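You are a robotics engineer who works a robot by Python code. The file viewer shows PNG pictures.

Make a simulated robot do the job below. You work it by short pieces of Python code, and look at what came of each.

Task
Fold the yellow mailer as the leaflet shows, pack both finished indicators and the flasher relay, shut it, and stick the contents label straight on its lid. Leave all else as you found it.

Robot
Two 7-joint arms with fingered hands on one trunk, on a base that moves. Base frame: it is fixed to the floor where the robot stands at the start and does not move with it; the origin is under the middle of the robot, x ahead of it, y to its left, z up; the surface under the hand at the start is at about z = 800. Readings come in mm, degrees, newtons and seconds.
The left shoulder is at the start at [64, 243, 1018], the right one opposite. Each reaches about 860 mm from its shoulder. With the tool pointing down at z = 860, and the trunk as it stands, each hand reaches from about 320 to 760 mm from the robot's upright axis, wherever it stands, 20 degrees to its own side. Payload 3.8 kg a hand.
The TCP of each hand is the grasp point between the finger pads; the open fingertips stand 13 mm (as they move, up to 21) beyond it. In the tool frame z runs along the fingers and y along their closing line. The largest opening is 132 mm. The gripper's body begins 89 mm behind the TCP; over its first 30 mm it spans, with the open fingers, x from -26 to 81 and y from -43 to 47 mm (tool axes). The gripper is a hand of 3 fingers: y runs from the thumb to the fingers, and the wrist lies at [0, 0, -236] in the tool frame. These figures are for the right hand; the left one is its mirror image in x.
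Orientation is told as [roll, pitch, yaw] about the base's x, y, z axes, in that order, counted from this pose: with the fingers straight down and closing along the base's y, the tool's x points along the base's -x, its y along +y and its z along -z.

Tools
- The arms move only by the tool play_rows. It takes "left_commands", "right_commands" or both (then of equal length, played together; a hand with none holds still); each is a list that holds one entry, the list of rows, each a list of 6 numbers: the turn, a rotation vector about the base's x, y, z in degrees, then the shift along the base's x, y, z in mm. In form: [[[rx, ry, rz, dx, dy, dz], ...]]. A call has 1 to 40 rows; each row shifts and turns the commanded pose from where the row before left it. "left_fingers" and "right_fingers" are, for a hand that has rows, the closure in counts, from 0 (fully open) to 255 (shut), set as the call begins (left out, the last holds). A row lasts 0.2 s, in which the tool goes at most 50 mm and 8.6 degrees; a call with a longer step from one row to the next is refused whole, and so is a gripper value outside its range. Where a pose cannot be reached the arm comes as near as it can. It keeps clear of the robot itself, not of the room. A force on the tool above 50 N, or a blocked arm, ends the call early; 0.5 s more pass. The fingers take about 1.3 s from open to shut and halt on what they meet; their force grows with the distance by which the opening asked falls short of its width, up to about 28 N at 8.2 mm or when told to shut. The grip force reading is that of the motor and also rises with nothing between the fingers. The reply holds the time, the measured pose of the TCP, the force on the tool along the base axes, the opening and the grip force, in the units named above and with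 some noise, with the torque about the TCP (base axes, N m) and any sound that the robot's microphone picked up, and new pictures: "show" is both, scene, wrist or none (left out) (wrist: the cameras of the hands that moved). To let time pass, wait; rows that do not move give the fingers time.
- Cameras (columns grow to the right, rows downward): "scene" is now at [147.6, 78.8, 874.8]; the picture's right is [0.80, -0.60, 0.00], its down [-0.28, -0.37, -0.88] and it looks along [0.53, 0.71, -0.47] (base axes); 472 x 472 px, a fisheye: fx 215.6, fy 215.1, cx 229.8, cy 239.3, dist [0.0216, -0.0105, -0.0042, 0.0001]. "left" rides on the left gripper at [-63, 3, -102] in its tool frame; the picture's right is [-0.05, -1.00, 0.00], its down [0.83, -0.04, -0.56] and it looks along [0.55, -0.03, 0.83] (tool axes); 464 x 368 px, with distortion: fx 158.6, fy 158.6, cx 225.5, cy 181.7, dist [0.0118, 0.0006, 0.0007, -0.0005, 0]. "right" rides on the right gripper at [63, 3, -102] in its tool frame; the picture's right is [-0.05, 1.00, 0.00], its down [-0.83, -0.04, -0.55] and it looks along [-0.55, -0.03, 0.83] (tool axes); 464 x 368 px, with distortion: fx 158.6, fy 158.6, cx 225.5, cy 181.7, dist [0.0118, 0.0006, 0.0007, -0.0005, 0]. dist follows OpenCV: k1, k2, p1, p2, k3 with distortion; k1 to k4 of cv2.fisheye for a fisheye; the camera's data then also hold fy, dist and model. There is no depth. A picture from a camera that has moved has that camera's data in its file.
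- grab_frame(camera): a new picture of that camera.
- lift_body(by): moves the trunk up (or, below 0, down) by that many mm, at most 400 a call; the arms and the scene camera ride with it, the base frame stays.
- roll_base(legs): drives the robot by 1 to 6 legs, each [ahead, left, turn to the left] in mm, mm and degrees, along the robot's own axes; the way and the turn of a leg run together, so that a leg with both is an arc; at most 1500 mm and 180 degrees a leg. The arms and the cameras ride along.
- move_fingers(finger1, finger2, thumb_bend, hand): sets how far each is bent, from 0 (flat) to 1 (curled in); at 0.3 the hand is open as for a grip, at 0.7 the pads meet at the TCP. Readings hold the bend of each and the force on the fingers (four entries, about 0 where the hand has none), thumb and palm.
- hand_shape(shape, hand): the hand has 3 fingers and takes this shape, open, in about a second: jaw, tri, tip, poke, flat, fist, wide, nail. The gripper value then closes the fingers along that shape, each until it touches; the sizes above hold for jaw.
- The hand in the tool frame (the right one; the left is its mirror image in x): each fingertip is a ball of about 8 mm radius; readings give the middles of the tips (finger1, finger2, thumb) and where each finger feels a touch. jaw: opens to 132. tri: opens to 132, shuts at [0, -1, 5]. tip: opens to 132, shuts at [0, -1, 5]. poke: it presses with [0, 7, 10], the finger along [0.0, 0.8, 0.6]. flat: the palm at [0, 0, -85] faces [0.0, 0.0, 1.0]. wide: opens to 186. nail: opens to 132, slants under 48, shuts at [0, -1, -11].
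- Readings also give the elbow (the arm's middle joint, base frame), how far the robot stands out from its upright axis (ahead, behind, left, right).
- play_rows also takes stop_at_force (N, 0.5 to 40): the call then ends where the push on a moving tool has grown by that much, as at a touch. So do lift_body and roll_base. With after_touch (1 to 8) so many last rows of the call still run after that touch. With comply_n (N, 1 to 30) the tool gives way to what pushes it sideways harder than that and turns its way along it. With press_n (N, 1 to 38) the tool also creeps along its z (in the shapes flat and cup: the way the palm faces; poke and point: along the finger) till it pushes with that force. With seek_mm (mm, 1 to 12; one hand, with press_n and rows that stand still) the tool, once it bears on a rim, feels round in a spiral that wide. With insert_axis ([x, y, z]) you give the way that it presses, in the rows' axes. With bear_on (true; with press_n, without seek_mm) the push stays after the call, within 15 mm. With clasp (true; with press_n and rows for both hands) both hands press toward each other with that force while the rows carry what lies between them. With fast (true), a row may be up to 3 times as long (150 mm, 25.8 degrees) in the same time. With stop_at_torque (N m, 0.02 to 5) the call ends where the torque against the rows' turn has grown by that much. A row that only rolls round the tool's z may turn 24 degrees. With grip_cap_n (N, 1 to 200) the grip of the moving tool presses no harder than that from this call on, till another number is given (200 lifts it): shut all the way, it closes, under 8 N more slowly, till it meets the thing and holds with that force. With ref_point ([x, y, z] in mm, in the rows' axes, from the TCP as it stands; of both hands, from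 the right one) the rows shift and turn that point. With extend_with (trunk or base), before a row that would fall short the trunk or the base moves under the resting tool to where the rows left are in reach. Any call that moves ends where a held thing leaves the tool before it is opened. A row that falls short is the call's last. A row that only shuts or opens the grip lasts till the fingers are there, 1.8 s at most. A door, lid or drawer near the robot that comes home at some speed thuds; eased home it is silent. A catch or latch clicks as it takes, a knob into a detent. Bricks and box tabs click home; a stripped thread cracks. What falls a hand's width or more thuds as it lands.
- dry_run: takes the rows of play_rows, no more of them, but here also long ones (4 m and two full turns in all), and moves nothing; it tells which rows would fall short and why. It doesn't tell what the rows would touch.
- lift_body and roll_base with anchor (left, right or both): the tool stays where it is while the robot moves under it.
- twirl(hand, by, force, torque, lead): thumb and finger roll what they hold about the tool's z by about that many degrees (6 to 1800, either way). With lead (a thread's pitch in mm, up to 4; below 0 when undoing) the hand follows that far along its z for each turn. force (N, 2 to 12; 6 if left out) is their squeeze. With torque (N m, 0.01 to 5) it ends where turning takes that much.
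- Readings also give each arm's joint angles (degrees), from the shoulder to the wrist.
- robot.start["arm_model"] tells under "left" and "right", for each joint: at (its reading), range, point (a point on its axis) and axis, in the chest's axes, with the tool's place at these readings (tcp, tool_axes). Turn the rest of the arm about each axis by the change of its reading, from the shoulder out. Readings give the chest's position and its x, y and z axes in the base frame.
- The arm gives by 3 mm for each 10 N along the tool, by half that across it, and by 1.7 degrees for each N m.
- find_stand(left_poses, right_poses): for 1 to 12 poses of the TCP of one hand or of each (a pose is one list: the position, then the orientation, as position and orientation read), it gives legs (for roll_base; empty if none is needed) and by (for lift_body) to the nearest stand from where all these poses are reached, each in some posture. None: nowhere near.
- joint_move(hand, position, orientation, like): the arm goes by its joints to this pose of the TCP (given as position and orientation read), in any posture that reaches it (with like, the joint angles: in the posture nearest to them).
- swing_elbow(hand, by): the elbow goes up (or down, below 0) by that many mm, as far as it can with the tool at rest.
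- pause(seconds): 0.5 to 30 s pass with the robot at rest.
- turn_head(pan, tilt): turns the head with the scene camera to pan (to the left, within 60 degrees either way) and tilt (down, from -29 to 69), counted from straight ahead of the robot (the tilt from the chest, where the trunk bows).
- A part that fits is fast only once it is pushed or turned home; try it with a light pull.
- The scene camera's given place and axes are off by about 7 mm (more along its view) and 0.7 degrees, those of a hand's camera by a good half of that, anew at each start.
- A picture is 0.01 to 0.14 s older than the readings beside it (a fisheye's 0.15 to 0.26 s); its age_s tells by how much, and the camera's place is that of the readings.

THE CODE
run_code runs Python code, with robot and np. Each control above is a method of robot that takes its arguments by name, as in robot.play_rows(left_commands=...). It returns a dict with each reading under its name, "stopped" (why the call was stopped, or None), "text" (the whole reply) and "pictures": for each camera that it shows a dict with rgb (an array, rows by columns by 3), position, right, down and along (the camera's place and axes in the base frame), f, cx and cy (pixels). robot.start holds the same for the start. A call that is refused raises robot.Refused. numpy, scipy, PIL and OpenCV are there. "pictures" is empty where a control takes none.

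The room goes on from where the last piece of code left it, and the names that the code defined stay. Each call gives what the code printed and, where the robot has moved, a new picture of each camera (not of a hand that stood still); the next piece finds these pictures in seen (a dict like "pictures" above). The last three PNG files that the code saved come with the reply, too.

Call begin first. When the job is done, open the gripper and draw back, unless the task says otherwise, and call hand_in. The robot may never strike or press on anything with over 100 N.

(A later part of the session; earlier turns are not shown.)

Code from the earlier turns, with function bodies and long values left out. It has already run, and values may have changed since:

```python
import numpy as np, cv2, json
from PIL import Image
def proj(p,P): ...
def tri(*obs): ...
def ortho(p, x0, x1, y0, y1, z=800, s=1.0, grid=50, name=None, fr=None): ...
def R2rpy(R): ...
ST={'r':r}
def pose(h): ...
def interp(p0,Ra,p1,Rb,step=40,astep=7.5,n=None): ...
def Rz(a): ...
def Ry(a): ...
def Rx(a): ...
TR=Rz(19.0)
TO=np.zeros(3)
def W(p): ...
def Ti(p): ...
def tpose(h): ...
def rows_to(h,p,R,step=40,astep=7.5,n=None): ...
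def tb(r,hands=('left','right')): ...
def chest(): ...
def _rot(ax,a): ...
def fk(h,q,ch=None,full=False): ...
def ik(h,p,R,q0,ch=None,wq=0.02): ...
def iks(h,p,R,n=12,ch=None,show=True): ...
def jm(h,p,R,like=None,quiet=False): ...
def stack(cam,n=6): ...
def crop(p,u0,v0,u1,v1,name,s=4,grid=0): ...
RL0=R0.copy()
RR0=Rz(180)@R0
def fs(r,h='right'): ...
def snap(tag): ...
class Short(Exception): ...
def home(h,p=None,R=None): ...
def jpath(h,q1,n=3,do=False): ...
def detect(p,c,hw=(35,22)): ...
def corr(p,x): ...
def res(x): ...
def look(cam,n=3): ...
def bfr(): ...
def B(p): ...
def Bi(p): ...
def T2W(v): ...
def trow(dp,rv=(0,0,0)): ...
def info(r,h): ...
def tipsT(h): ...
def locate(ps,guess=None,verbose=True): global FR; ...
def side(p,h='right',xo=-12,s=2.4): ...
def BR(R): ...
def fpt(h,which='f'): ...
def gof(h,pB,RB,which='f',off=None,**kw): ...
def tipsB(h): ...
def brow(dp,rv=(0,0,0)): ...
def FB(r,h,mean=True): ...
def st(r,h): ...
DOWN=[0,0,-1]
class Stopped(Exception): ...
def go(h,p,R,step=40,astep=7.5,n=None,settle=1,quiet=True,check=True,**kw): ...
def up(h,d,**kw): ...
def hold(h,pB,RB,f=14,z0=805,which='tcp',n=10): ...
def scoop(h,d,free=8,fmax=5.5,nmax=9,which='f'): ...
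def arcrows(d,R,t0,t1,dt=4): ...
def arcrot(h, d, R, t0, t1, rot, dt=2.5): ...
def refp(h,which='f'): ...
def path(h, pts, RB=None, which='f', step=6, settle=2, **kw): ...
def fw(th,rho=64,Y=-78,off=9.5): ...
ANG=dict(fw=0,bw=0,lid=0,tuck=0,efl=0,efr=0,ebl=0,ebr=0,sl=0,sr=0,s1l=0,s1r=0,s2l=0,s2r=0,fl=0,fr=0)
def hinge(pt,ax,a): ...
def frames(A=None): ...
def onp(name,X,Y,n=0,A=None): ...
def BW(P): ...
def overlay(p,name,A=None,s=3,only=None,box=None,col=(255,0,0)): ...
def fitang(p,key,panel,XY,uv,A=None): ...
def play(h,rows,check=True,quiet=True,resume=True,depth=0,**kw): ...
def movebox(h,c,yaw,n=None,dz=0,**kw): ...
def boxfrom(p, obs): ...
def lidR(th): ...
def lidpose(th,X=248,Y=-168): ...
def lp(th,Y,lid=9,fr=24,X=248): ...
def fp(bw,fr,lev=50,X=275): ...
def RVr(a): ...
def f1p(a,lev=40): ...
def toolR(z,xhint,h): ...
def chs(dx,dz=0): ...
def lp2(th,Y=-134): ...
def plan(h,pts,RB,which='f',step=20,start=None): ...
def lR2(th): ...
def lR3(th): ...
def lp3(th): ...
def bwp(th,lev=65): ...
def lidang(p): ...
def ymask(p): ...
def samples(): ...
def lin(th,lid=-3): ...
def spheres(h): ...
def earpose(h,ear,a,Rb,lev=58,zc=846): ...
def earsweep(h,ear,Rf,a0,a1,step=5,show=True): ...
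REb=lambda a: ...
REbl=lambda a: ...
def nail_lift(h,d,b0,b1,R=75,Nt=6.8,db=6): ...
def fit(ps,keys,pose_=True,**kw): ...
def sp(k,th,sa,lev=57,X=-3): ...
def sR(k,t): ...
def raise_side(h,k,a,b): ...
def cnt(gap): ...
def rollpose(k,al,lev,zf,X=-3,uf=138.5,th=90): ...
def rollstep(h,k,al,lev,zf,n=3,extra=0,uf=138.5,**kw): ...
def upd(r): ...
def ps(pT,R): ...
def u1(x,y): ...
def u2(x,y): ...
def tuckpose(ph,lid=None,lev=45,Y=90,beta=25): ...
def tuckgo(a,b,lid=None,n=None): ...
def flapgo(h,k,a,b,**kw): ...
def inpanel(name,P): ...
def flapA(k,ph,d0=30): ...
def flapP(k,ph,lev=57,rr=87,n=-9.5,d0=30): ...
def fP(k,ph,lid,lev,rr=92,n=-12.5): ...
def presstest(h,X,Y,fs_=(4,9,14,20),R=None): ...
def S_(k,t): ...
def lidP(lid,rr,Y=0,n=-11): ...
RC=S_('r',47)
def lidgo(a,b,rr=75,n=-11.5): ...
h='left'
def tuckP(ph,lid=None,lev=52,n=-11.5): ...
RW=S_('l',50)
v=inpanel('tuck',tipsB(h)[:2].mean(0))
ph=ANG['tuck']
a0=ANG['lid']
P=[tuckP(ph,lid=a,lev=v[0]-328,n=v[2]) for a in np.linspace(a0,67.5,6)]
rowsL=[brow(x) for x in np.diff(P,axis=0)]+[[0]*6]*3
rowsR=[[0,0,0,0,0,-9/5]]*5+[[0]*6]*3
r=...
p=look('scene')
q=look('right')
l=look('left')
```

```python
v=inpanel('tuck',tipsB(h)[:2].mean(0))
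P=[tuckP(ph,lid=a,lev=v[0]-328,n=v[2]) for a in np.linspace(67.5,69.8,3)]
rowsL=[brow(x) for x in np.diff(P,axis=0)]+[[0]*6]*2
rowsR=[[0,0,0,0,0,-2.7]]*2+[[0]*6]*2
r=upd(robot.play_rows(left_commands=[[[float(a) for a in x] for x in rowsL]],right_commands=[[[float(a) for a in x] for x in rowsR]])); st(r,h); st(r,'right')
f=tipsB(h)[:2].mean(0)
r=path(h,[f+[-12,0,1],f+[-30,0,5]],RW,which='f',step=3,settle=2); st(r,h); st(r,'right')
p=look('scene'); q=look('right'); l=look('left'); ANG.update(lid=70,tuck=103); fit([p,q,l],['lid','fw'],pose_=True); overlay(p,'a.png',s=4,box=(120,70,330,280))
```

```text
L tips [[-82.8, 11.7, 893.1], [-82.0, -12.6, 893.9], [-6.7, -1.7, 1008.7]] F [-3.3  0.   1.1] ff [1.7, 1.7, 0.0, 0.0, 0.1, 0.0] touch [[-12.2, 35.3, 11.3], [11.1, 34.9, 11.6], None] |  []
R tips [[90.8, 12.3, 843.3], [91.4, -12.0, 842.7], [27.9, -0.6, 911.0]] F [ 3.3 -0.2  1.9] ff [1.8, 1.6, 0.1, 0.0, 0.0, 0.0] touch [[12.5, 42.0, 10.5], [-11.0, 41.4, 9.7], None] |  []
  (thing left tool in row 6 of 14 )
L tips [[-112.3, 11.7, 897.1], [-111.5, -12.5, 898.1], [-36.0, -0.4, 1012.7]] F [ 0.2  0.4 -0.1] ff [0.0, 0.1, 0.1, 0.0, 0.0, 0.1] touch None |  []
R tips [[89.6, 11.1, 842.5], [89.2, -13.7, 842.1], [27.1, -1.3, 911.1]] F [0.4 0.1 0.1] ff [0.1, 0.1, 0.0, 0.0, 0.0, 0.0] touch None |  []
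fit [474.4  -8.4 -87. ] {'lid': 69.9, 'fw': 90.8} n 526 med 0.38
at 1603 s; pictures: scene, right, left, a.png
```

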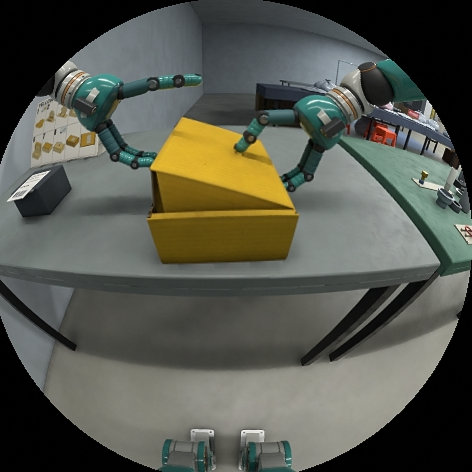

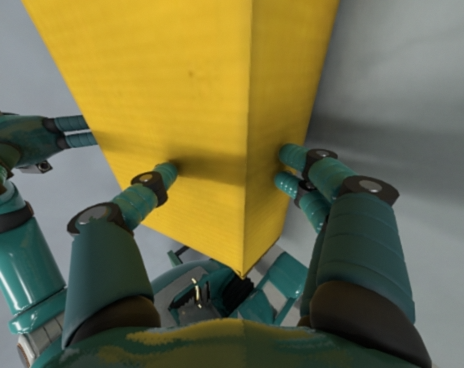

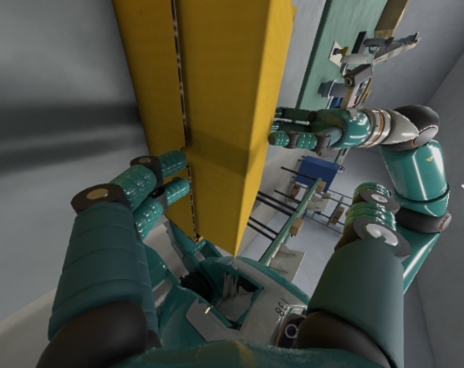

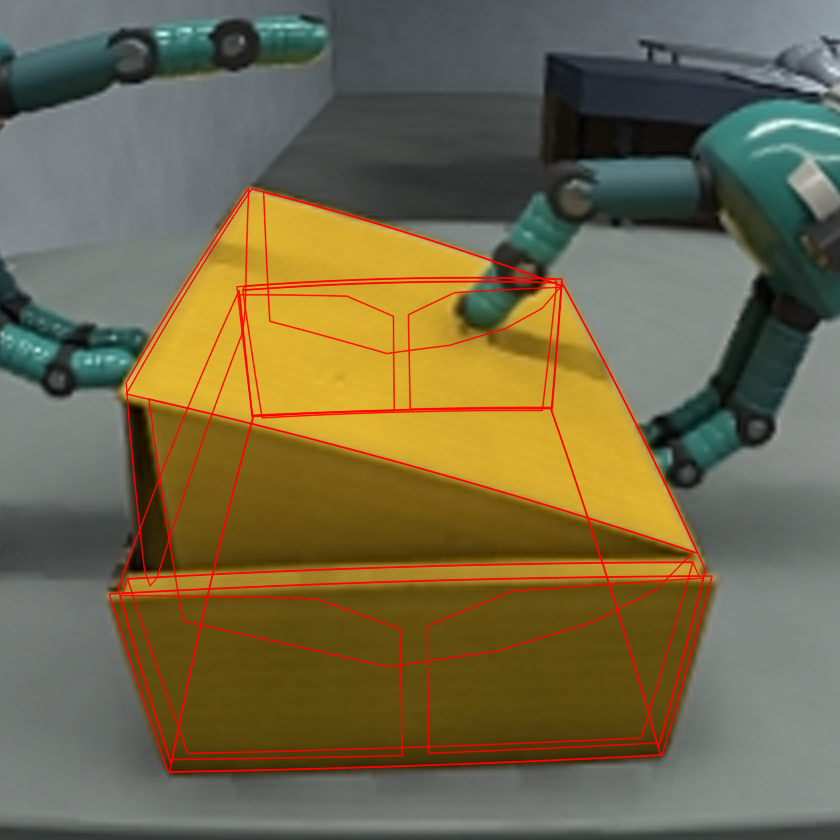

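```python
t_=tipsB('right')[2]
r=path('right',[t_+[15,0,8],t_+[110,0,60]],RC,which='t',step=15)
RW2=S_('l',20)
r=path(h,[[-125,0,930],[-100,0,975],lidP(70,146,n=-28)],[RW,S_('l',30),RW2],which='f',step=15); st(r,h)
r=path(h,[lidP(t,146,n=-10.5) for t in (69,74,79)],RW2,which='f',step=4,settle=3); st(r,h)
r=path(h,[lidP(t,146,n=-10.5) for t in (83,86.5)],RW2,which='f',step=3,settle=3,stop_at_force=8); st(r,h)
p=look('scene'); q=look('right'); ANG.update(lid=86,tuck=93); fit([p,q],['lid'],pose_=True); overlay(p,'a.png',s=4,box=(120,70,330,280))
```

```text
L tips [[-44.4, 12.3, 956.0], [-43.2, -12.0, 956.4], [78.9, -0.4, 1019.2]] F [ 0.2 -0.  -0. ] ff [0.0, 0.0, 0.0, 0.0, 0.1, 0.0] touch None |  []
L tips [[-56.6, 10.4, 916.5], [-57.5, -13.5, 915.8], [66.1, -1.4, 977.1]] F [-0.3  0.1  1.5] ff [0.9, 0.5, 0.1, 0.0, 0.0, 0.1] touch [[-13.1, 36.7, 15.2], [9.7, 37.6, 13.5], None] |  []
L tips [[-61.9, 11.5, 900.5], [-62.6, -12.4, 899.9], [60.8, 0.6, 961.4]] F [0.6 0.2 1.2] ff [0.7, 0.4, 0.0, 0.1, 0.1, 0.0] touch [[-12.5, 36.9, 14.2], [10.9, 36.7, 13.8], None] |  []
fit [475.5  -7.9 -87. ] {'lid': 85.5} n 473 med 0.31
at 1614 s; pictures: scene, right, left, a.png
```

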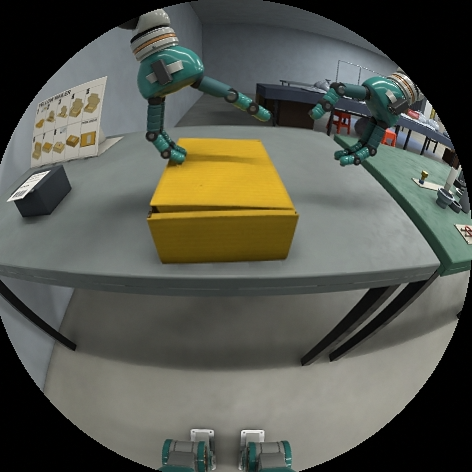

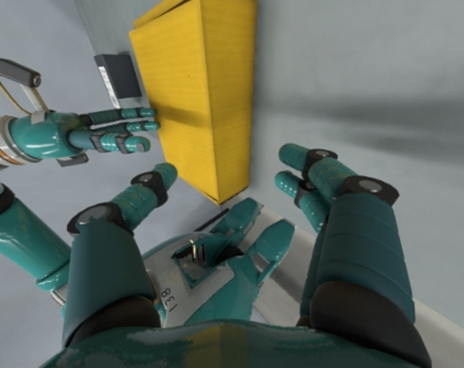

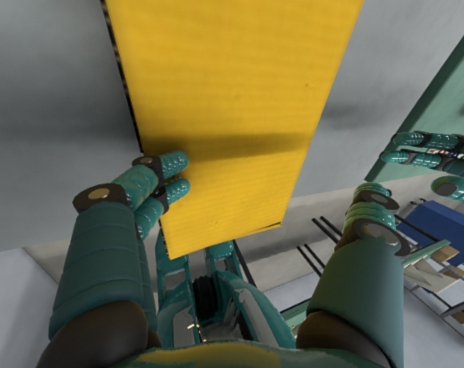

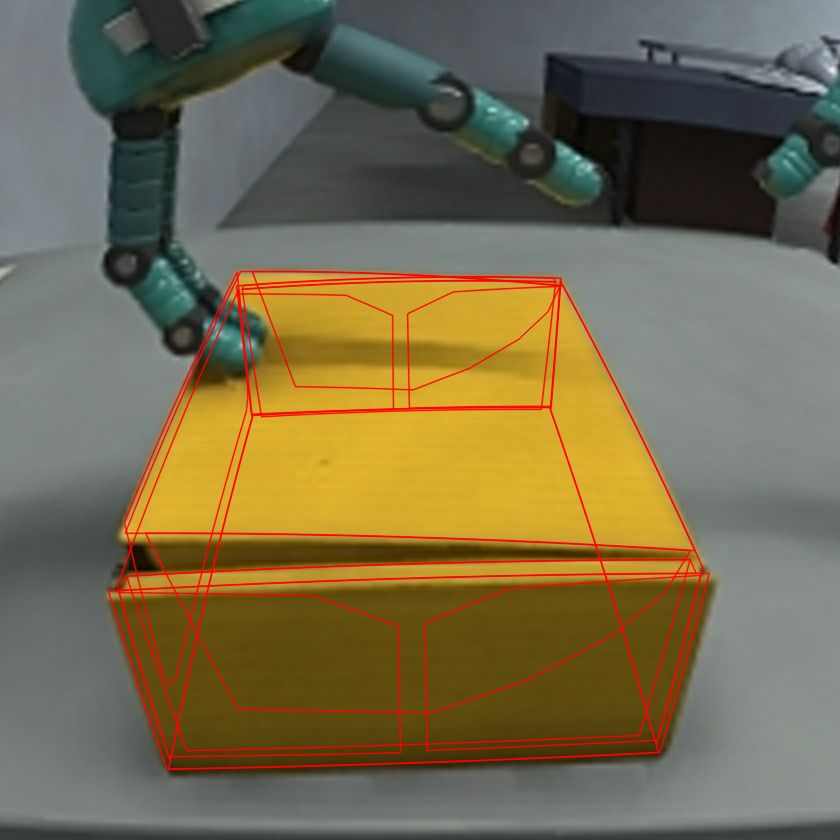

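```python
r=play(h,[[0,0,0,0,0,-1.2]]*16,stop_at_force=4); st(r,h)
r=play(h,[[0]*6]*4,press_n=7,insert_axis=DOWN); st(r,h)
p=look('scene'); Image.fromarray(cv2.resize(p['rgb'][120:280,130:320],None,fx=5,fy=5,interpolation=cv2.INTER_CUBIC)).save('b.png')
r=play(h,[[0,0,0,0,0,1.5]]*6+[[0]*6]*2); st(r,h)
r=play(h,[[0,0,0,0,0,8]]*5+[[0]*6]*2); st(r,h)
r=upd(robot.pause(seconds=3))
p=look('scene'); q=look('right'); ANG.update(lid=89.5,tuck=90,fl=89,fr=89); fit([p,q],['lid'],pose_=True); Image.fromarray(cv2.resize(p['rgb'][120:280,130:320],None,fx=5,fy=5,interpolation=cv2.INTER_CUBIC)).save('a.png')
```

```text
(thing left tool in row 9 of 16 )
L tips [[-61.9, 10.6, 885.8], [-62.3, -13.7, 886.6], [61.1, -0.3, 947.9]] F [-0.2  0.7  0.8] ff [0.9, 0.2, 0.0, 0.0, 0.1, 0.0] touch [[-12.0, 37.1, 15.0], None, None] | stopped in row 7 (left hand): the force  []
L tips [[-61.8, 9.5, 886.0], [-61.4, -14.9, 886.7], [60.6, -1.4, 946.8]] F [-0.7 -0.4  5.1] ff [3.7, 2.7, 0.0, 0.0, 0.0, 0.1] touch [[-11.2, 36.8, 14.0], [10.9, 36.9, 13.9], None] |  []
  (thing left tool in row 5 of 8 )
L tips [[-63.4, 9.5, 895.5], [-63.7, -14.8, 894.5], [60.4, -2.0, 955.8]] F [-0.2  0.1 -0.3] ff [0.1, 0.0, 0.0, 0.0, 0.0, 0.1] touch None |  []
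L tips [[-63.2, 7.6, 935.6], [-63.5, -16.7, 934.6], [60.5, -3.9, 995.9]] F [-0.2 -0.3  0.2] ff [0.1, 0.0, 0.0, 0.0, 0.0, 0.1] touch None |  []
fit [475.5  -7.9 -87. ] {'lid': 89.7} n 538 med 0.31
at 1626 s; pictures: scene, left, b.png, a.png
```

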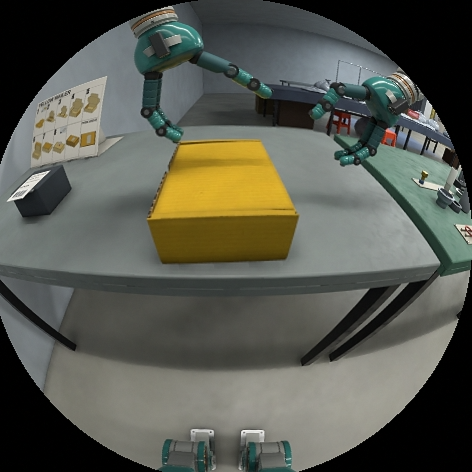

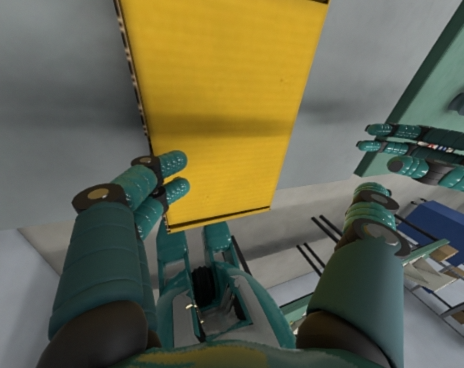

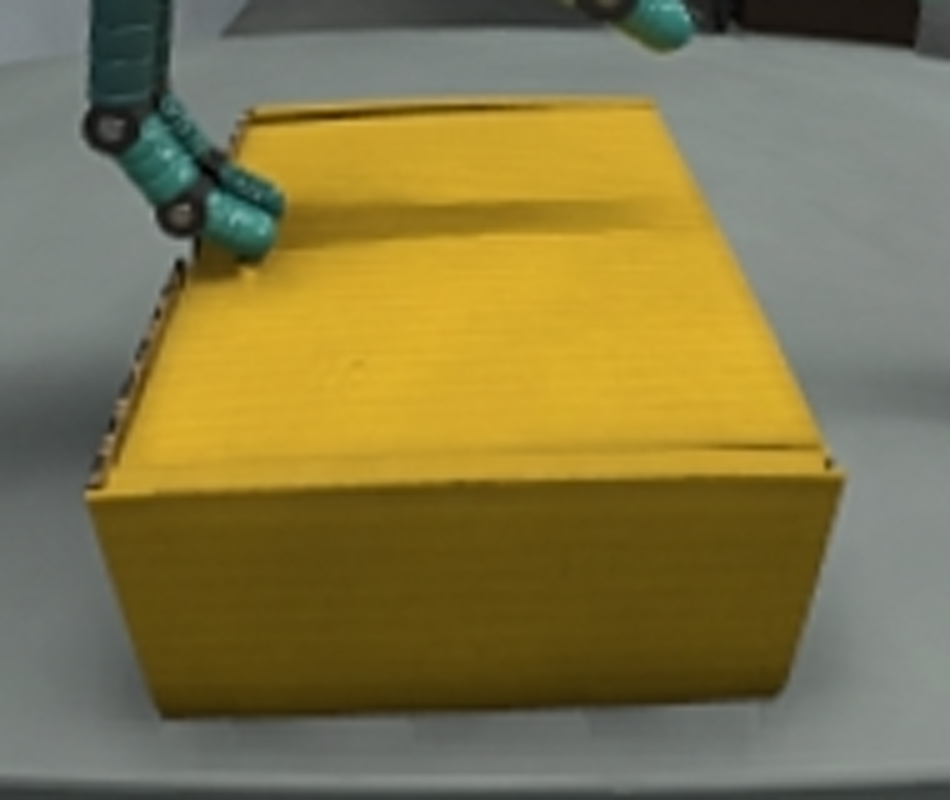

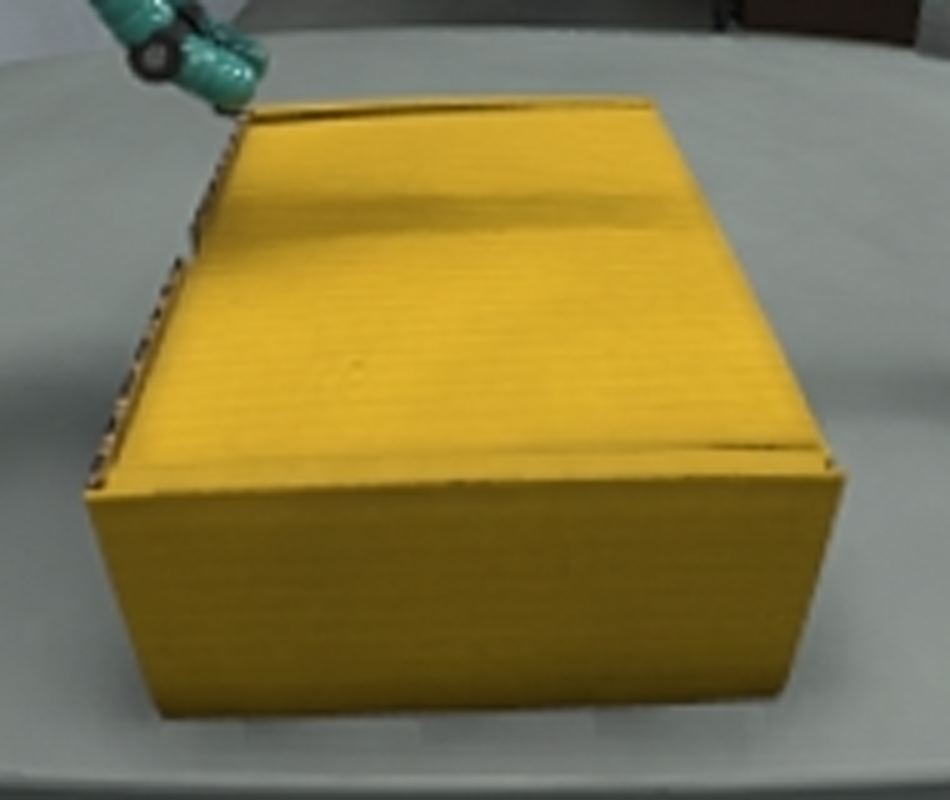

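```python
r=play('left',[[0]*6]*3,left_fingers=100)
r=go('left',[440,230,1020],RL0,step=30)
r=go('right',[430,-260,1020],RR0,step=30)
r=upd(robot.roll_base(legs=[[0,330,0]])); print(r['robot x, y, heading'],r['stopped'],r['stands out'])
RV_=Ry(-62)@RL0
print(robot.dry_run(left_commands=[rows_to('left',[660,560,985],RV_,40,7.5,None)])['text'][:200])
r=go('left',[660,560,985],RV_,step=30); tb(r,('left',))
l=look('left'); Image.fromarray(cv2.resize(l['rgb'],None,fx=2.5,fy=2.5,interpolation=cv2.INTER_CUBIC)).save('a.png')
```

```text
[-130.9, 282.7, 18.4] None [561.0, 280.0, 522.0, 493.0]
every row is in reach
left fingertips at the last pose, as now bent (base frame): [[437.0, 794.0, 993.0], [425.0, 790.0, 972.0], [461.0, 699.0, 983.0]]
t 1637.8 stopped: None
  left [660.4 561.5 984.9] [  0.4 -62.1  -0.5] F [-0.1  0.3  0.3] w 80.2 g 0.1 J [91, 64, -96, 96, -160, 45, 7]
  > left joints allow a turn about the tool's z of: [200.0, -220.0]
at 1638 s; pictures: scene, right, left, a.png
```

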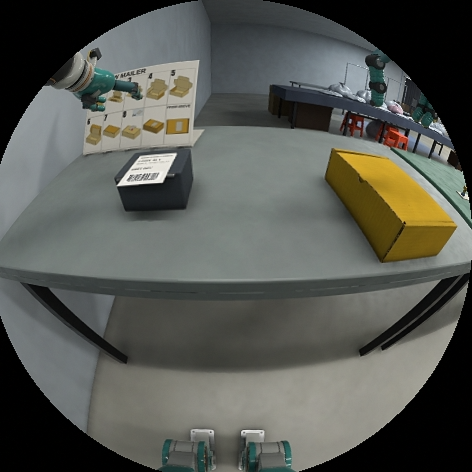

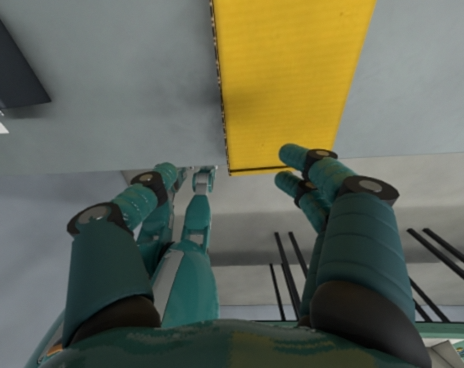

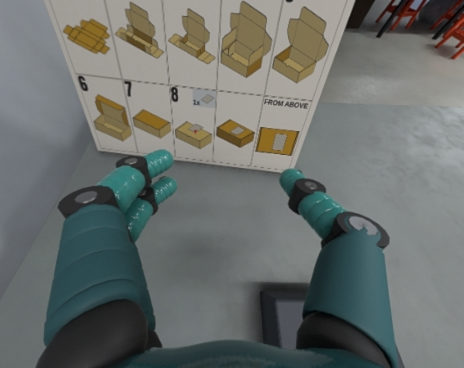

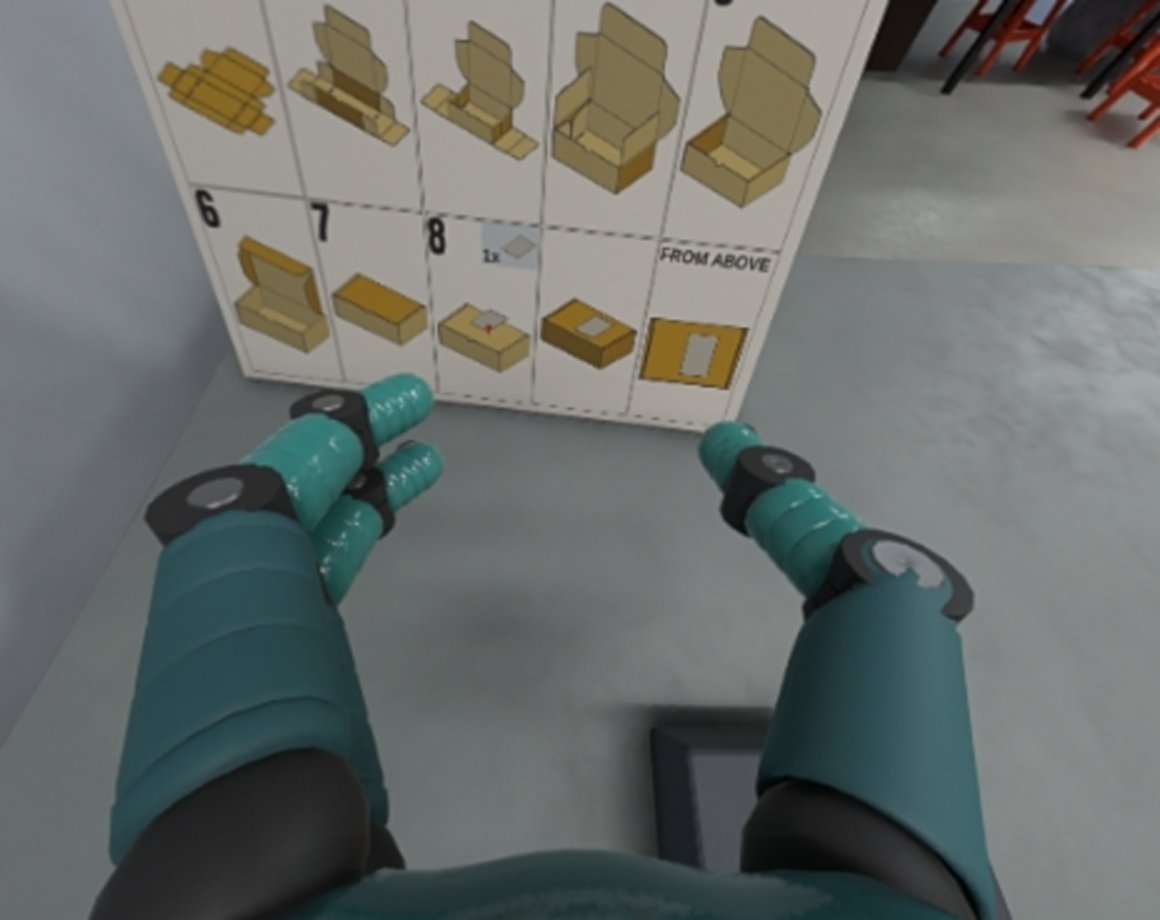

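```python
RV_=Ry(-72)@RL0
r=go('left',[735,500,915],RV_,step=15,stop_at_force=4); tb(r,('left',))
l=look('left',5); Image.fromarray(cv2.resize(l['rgb'],None,fx=2.5,fy=2.5,interpolation=cv2.INTER_CUBIC)).save('a.png')
Image.fromarray(cv2.resize(l['rgb'][40:180,100:330],None,fx=5,fy=5,interpolation=cv2.INTER_LANCZOS4)).save('b.png')
```

```text
Traceback (most recent call last):
  File "code193", line 2, in <module>
    r=go('left',[735,500,915],RV_,step=15,stop_at_force=4); tb(r,('left',))
  File "code44", line 23, in go
    return play(h,rows_to(h,p,R,step,astep,n)+[[0]*6]*settle,check,quiet,**kw)
  File "code53", line 6, in play
    if 'fall short' in d['text']: raise Short(d['text'])
                                  ^^^^^^^^^^^^^^^^^^^^^^
Short: left hand would fall short: row 2, 3, 4, 5, 6, 7, 8 (row 2: joint 5 at its end (1 is at the shoulder); short by 4.0 mm and 0.0 degrees; another posture of the arm reaches the last pose; with extend_with the robot looks for a place from which the rows are in reach)
left fingertips at the last pose, as now bent (base frame): [[526.0, 759.0, 925.0], [518.0, 757.0, 902.0], [552.0, 666.0, 914.0]]
at 1638 s; pictures: scene
```

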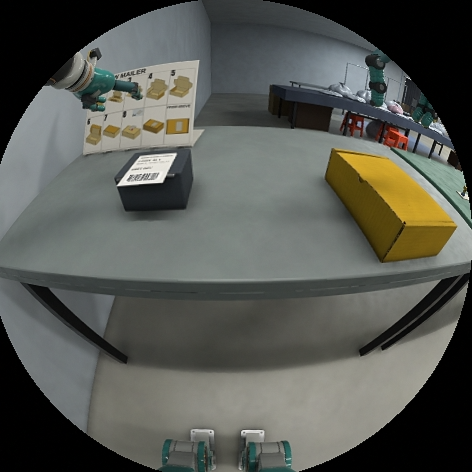

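```python
for t,P_ in [(-60,[735,510,900]),(-55,[735,510,895]),(-50,[730,520,890]),(-45,[725,520,885])]:
    d_=robot.dry_run(left_commands=[rows_to('left',P_,Ry(t)@RL0,15,7.5,None)])['text']; print(t,d_[:120])
    if 'every row' in d_: break
r=go('left',P_,Ry(t)@RL0,step=15,stop_at_force=4); tb(r,('left',))
l=look('left',5); Image.fromarray(cv2.resize(l['rgb'],None,fx=2.5,fy=2.5,interpolation=cv2.INTER_CUBIC)).save('a.png')
```

```text
-60 every row is in reach
left fingertips at the last pose, as now bent (base frame): [[524.0, 769.0, 908.0], [512.0, 765.0,
t 1643.1 stopped: None
  left [734.8 507.9 899.1] [ -0.2 -60.1  -0. ] F [0.2 0.8 0.3] w 80.2 g 0.0 J [86, 42, -97, 65, -158, 35, 6]
  > left joints allow a turn about the tool's z of: [230.0, -200.0]
at 1643 s; pictures: scene, left, a.png
```

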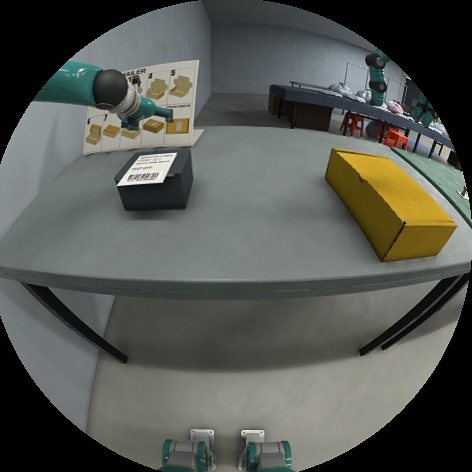

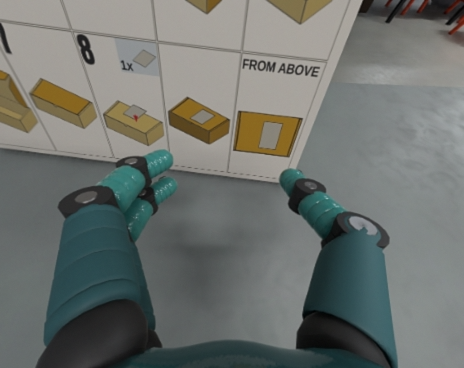

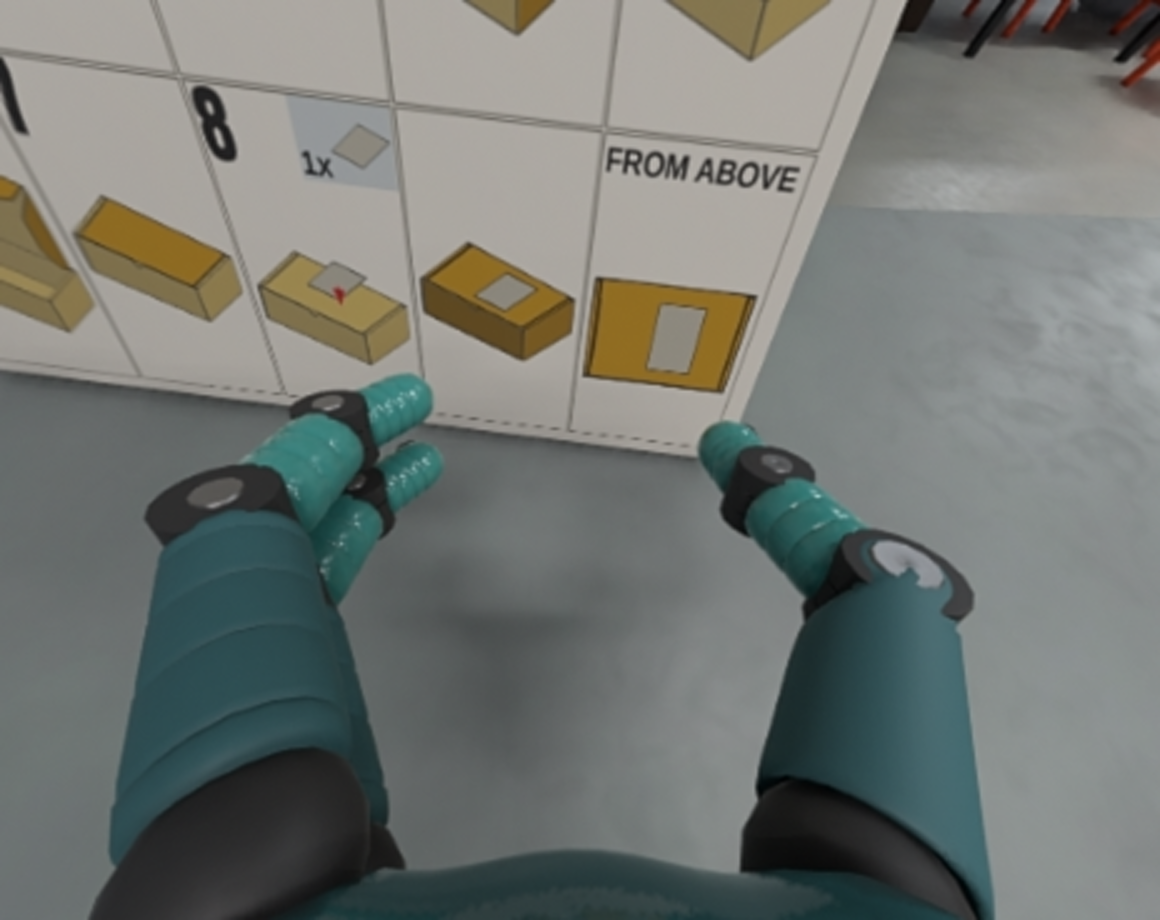

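```python
src=np.float32([u1(596,277),u1(757,294),u1(724,393),u1(583,376)])
S=4; dst=np.float32([(-130,-86),(130,-86),(130,86),(-130,86)])*S+[160*S,110*S]
Hm=cv2.getPerspectiveTransform(src,np.float32(dst))
im=cv2.warpPerspective(l['rgb'],Hm,(320*S,220*S),flags=cv2.INTER_LANCZOS4)
for x in range(-120,121,20): cv2.line(im,((160+x)*S,0),((160+x)*S,40),(255,0,0),1); cv2.putText(im,str(x),((160+x)*S-10,55),0,0.45,(255,0,0),1)
for y in range(-80,81,20): cv2.line(im,(0,(110+y)*S),(40,(110+y)*S),(255,0,0),1); cv2.putText(im,str(y),(45,(110+y)*S+4),0,0.45,(255,0,0),1)
Image.fromarray(im).save('a.png')
Image.fromarray(cv2.resize(l['rgb'][85:160,95:310],None,fx=6,fy=6,interpolation=cv2.INTER_LANCZOS4)).save('b.png')
```

```text
at 1643 s; pictures: a.png, b.png
```

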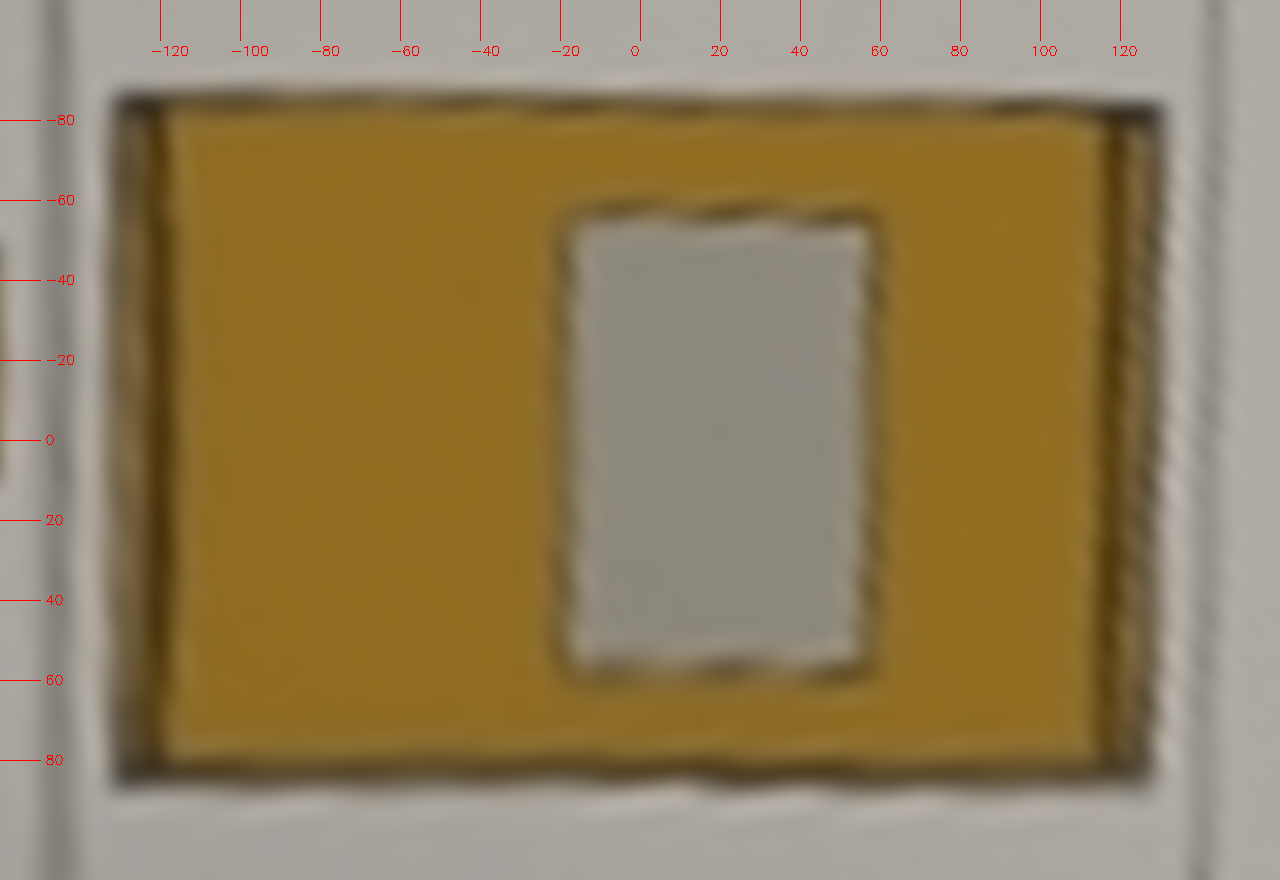

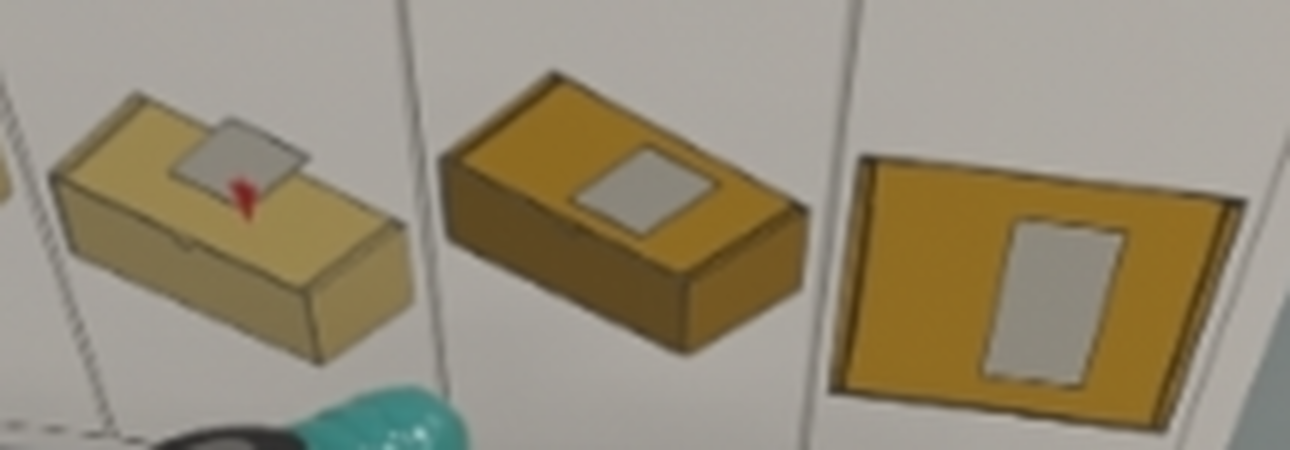

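```python
r=go('left',[660,540,1000],Ry(-50)@RL0,step=25)
r=go('left',[455,445,970],RL0,step=25); tb(r,('left',))
r=play('left',[[0]*6]*3,left_fingers=0)
l1=look('left',5); _=ortho(l1,400,600,360,530,z=885,s=5,name='a.png',fr=(TO,TR),grid=20)
r=go('left',[470,545,960],RL0,step=25)
l2=look('left',5); Image.fromarray(cv2.resize(l2['rgb'][0:230,220:464],None,fx=4,fy=4,interpolation=cv2.INTER_LANCZOS4)).save('b.png')
r=upd(robot.turn_head(pan=15,tilt=25)); p=look('scene',5)
uv=proj(p,W([490,445,870])).astype(int); Image.fromarray(cv2.resize(p['rgb'][uv[1]-45:uv[1]+55,uv[0]-60:uv[0]+60],None,fx=9,fy=9,interpolation=cv2.INTER_LANCZOS4)).save('c.png')
```

```text
t 1647.4 stopped: None
  left [454.5 445.  970.4] [-0.2 -0.  -0.3] F [-0.4 -0.4  0.4] w 80.2 g 0.1 J [109, 54, -98, 95, -73, 73, -31]
  > left joints allow a turn about the tool's z of: [140.0, -230.0]
at 1652 s; pictures: scene, left, a.png, b.png, c.png
```

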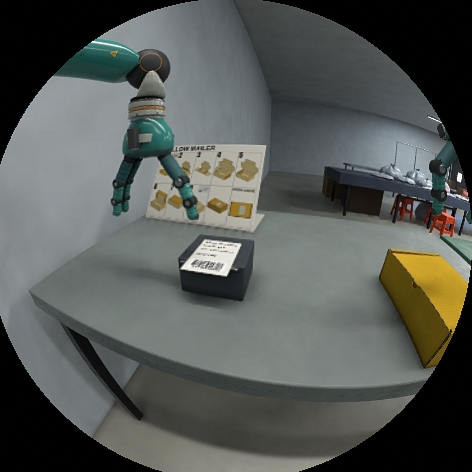

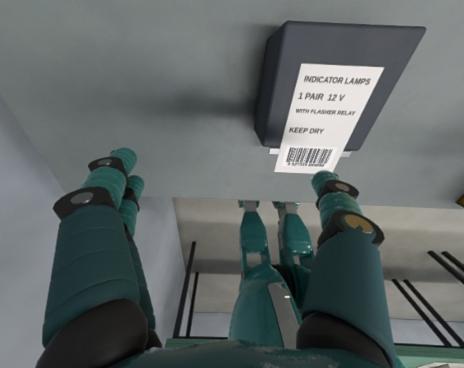

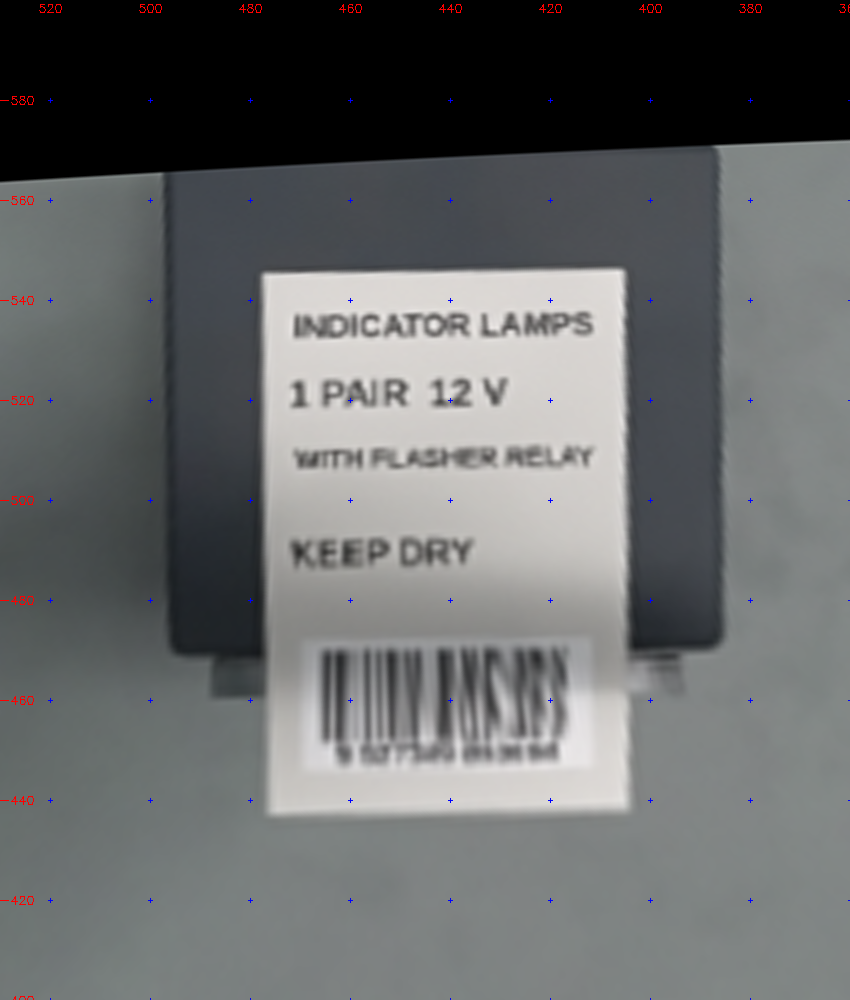

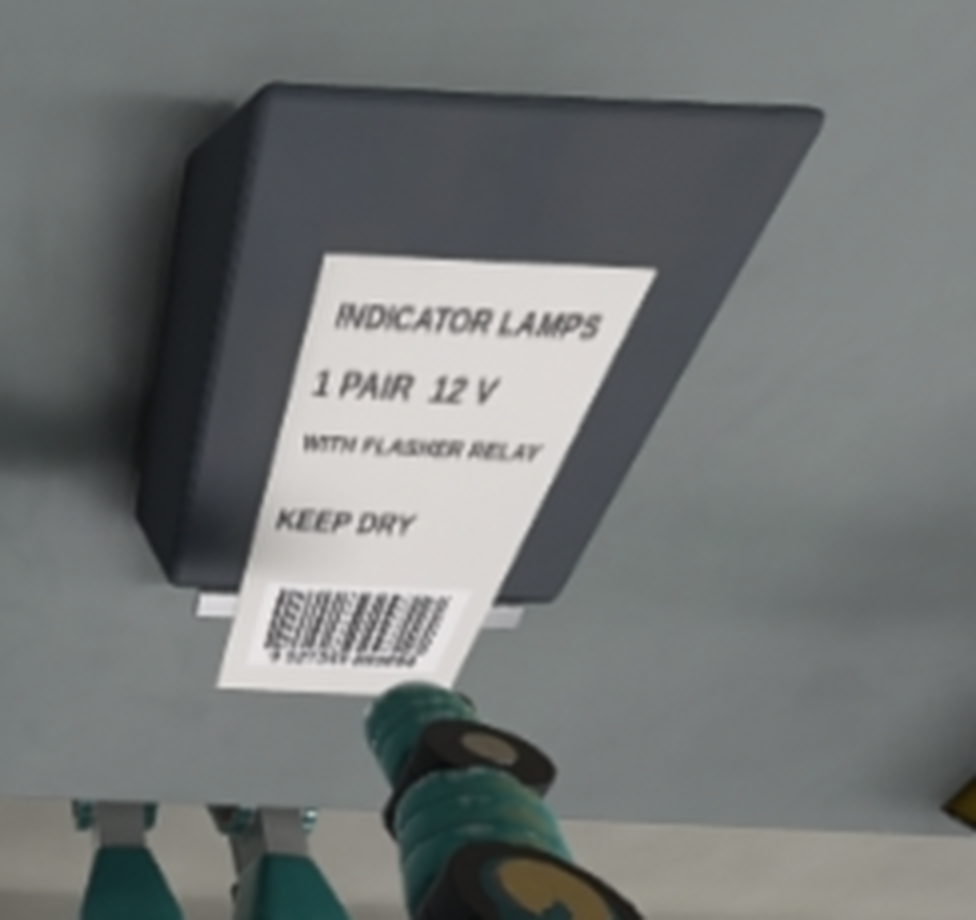

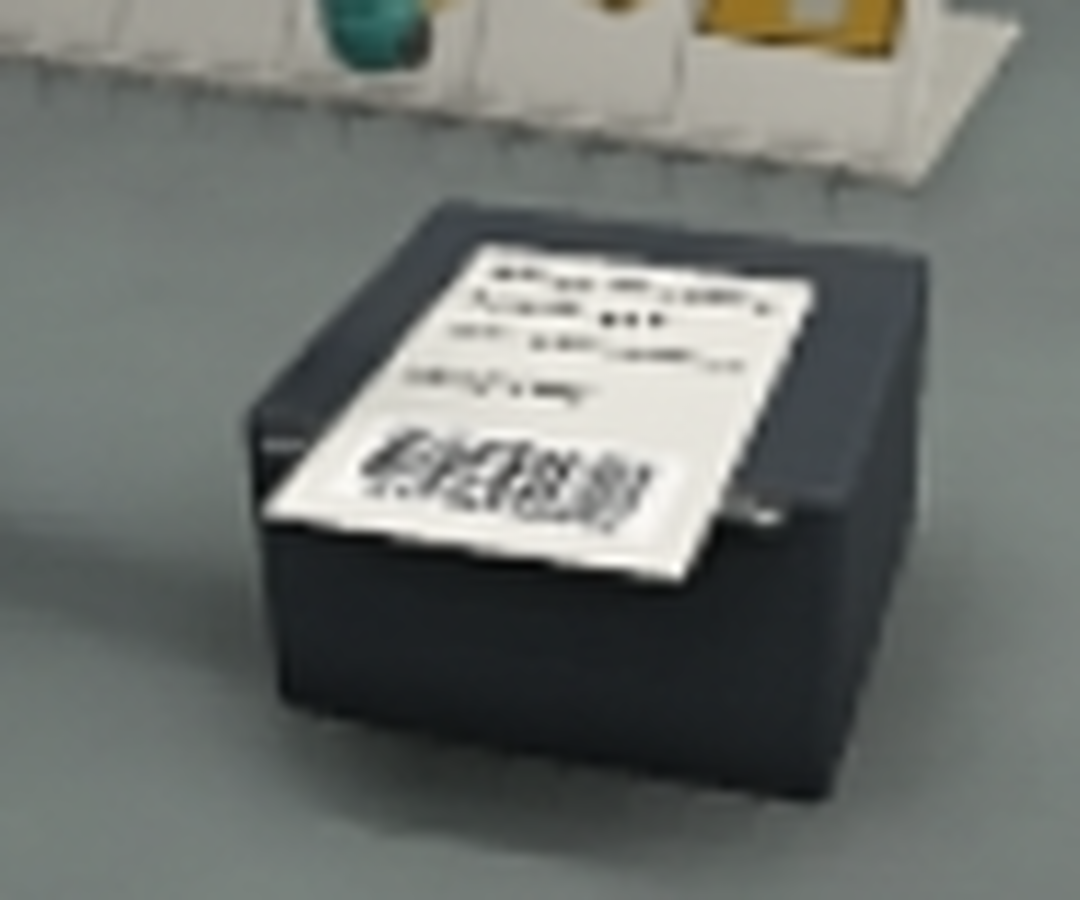

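```python
def o1(x,y): return proj(l1,W([600-y/5,530-x/5,885]))
def v2(x,y): return ((x+.5)/4-.5+220,(y+.5)/4-.5)
def v3(x,y): return ((x+.5)/9-.5+uv[0]-60,(y+.5)/9-.5+uv[1]-45)
LC={}
for n,a,b,c_ in [('farL',(262,273),(324,254),(482,243)),('farR',(625,268),(657,269),(812,283)),('nearL',(268,815),(217,687),(262,517)),('nearR',(630,810),(449,696),(683,580)),('barL',(212,697),(195,616),(262,447)),('barR',(683,694),(520,628),(778,522))]:
    X,e=tri((l1,o1(*a)),(l2,v2(*b))); X3,e3=tri((l1,o1(*a)),(l2,v2(*b)),(p,v3(*c_))); LC[n]=Ti(X); print(n,Ti(X).round(1),e[0],Ti(X3).round(1),e3[2])
```

```text
farL [546.8 479.6 872.8] [-0.   0.5] [546.4 480.2 876.9] [0.1 0.3]
farR [547.9 402.1 872.4] [-0.2  0.5] [547.5 404.3 876.6] [0.2 0.2]
nearL [432.  478.1 874. ] [-0. -0.] [432.2 478.5 874.7] [0.4 0.1]
nearR [433.7 401.6 874.9] [ 0.  -0.1] [433.8 402.  875.3] [ 0.3 -0. ]
barL [456.4 490.3 873. ] [-0.   0.2] [456.4 490.7 873.4] [0.4 0. ]
barR [458.4 390.3 874.6] [ 0.1 -0.4] [458.  390.7 874.1] [ 0.7 -0.3]
at 1652 s; pictures: none, as the robot has not moved
```

```python
RK=Rz(90.7)@sR('l',90); print(RK.round(2))
print(robot.find_stand(left_poses=[ps([380,440,875],RK),ps([438,440,875],RK),ps([420,440,930],RK)])['text'])
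c0,Rc0=chest(); print(Ti(c0),(TR.T@Rc0).round(2), ST['r']['trunk travel left (down, up)'])
for bx,by,hd,dz in [(-200,300,0,0),(-280,300,0,0),(-280,200,0,0),(-280,200,0,-120),(-200,150,20,0),(-200,150,20,-120),(-150,100,30,-100),(-250,150,30,-100),(-150,250,30,-100)]:
    Rc=TR@Rz(hd)@Ry(7); cc=W(np.array([bx,by,c0[2]+dz])+Rz(hd)@[-10,0,0])
    out=[]
    q=np.array([70,50,-70,90,-20,40,-90.])
    for P_ in ([380,440,875],[438,440,875],[420,440,930]):
        q,e,ea=ik('left',P_,RK,q,(cc,Rc)); out.append((q.round().astype(int).tolist(),round(e)))
    el=Ti(fk('left',q,(cc,Rc),True)[2][3]).round()
    print((bx,by,hd,dz),out[0],out[1],out[2][1],el)
```

```text
[[ 0.01 -0.    1.  ]
 [-1.   -0.    0.01]
 [ 0.   -1.   -0.  ]]
legs: []
by: 0.0
[ -42.92929605  312.71348794 1176.6       ] [[ 0.99  0.01  0.15]
 [-0.01  1.   -0.  ]
 [-0.15  0.    0.99]] [-474.0, 8.0]
(-200, 300, 0, 0) ([27, 28, -47, 97, -58, -53, -89], 0) ([34, 26, -46, 85, -57, -48, -85], 0) 0 [-11. 664. 927.]
(-280, 300, 0, 0) ([39, 27, -50, 80, -55, -49, -80], 0) ([47, 23, -50, 64, -57, -43, -73], 0) 0 [-32. 641. 966.]
(-280, 200, 0, 0) ([34, 37, -44, 83, -56, -40, -75], 0) ([42, 32, -44, 68, -61, -34, -67], 0) 0 [-59. 605. 980.]
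(-280, 200, 0, -120) ([43, 50, -47, 101, -31, -51, -89], 0) ([49, 45, -48, 87, -32, -43, -87], 0) 0 [-35. 641. 930.]
(-200, 150, 20, 0) ([36, 27, -46, 82, -62, -26, -77], 0) ([45, 21, -45, 65, -72, -22, -65], 0) 0 [-84. 563. 972.]
(-200, 150, 20, -120) ([49, 40, -53, 100, -31, -40, -93], 0) ([55, 34, -53, 85, -32, -34, -91], 0) 0 [-63. 606. 922.]
(-150, 100, 30, -100) ([47, 37, -52, 97, -34, -28, -93], 0) ([53, 29, -52, 82, -36, -23, -91], 0) 0 [-88. 561. 931.]
(-250, 150, 30, -100) ([58, 20, -53, 73, -39, -24, -90], 0) ([63, 8, -44, 50, -57, -13, -78], 0) 0 [-99. 533. 946.]
(-150, 250, 30, -100) ([48, 21, -60, 100, -36, -46, -101], 0) ([54, 15, -58, 86, -37, -40, -98], 0) 0 [-39. 633. 892.]
at 1652 s; pictures: scene
```

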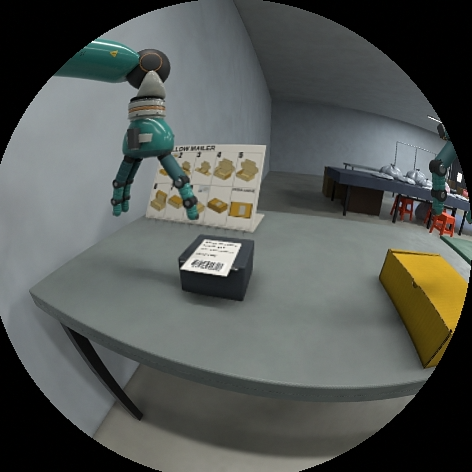

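```python
r=go('left',[450,560,1010],RL0,step=25)
r=play('left',[[0]*6]*3,left_fingers=165)
r=upd(robot.roll_base(legs=[[-215,-70,0]])); print(r['robot x, y, heading'],r['stopped'],r['stands out']); tb(r)
q1,e,ea=ik('left',[350,440,930],RK,[35,35,-45,90,-57,-45,-80]); print(q1.round(),e,ea)
jpath('left',q1,n=4)
```

```text
[-310.3, 154.7, 18.4] None [567.0, 280.0, 522.0, 492.0]
t 1657.8 stopped: None
  left [ 239.1  495.1 1008.9] [ 0.1  0.1 -0.1] F [-0.4 -0.2  0.3] w 45.6 g 0.0 J [111, 71, -99, 99, -71, 77, -44]
  right [ 217.9    2.7 1021.3] [  0.   -0.2 179.8] F [-0.1  0.4  0.1] w 75.8 g 0.0 J [130, 67, -123, 102, -60, 66, -47]
[ 31.  41. -44. 107. -45. -55. -92.] 0.003460997773240343 0.002429448497831142
0.12 [247. 402. 970.] [-17.  -4.  -7.]
0.25 [249. 317. 955.] [-35. -11.  -8.]
0.38 [256. 252. 964.] [-53. -17.  -1.]
0.5 [274. 218. 985.] [-70. -20.  12.]
0.62 [ 303.  222. 1004.] [-85. -17.  29.]
0.75 [ 336.  265. 1006.] [-94. -11.  49.]
0.88 [357. 342. 982.] [-96.  -4.  69.]
1.0 [350. 440. 930.] [-90.   0.  91.]
at 1658 s; pictures: scene, right, left
```

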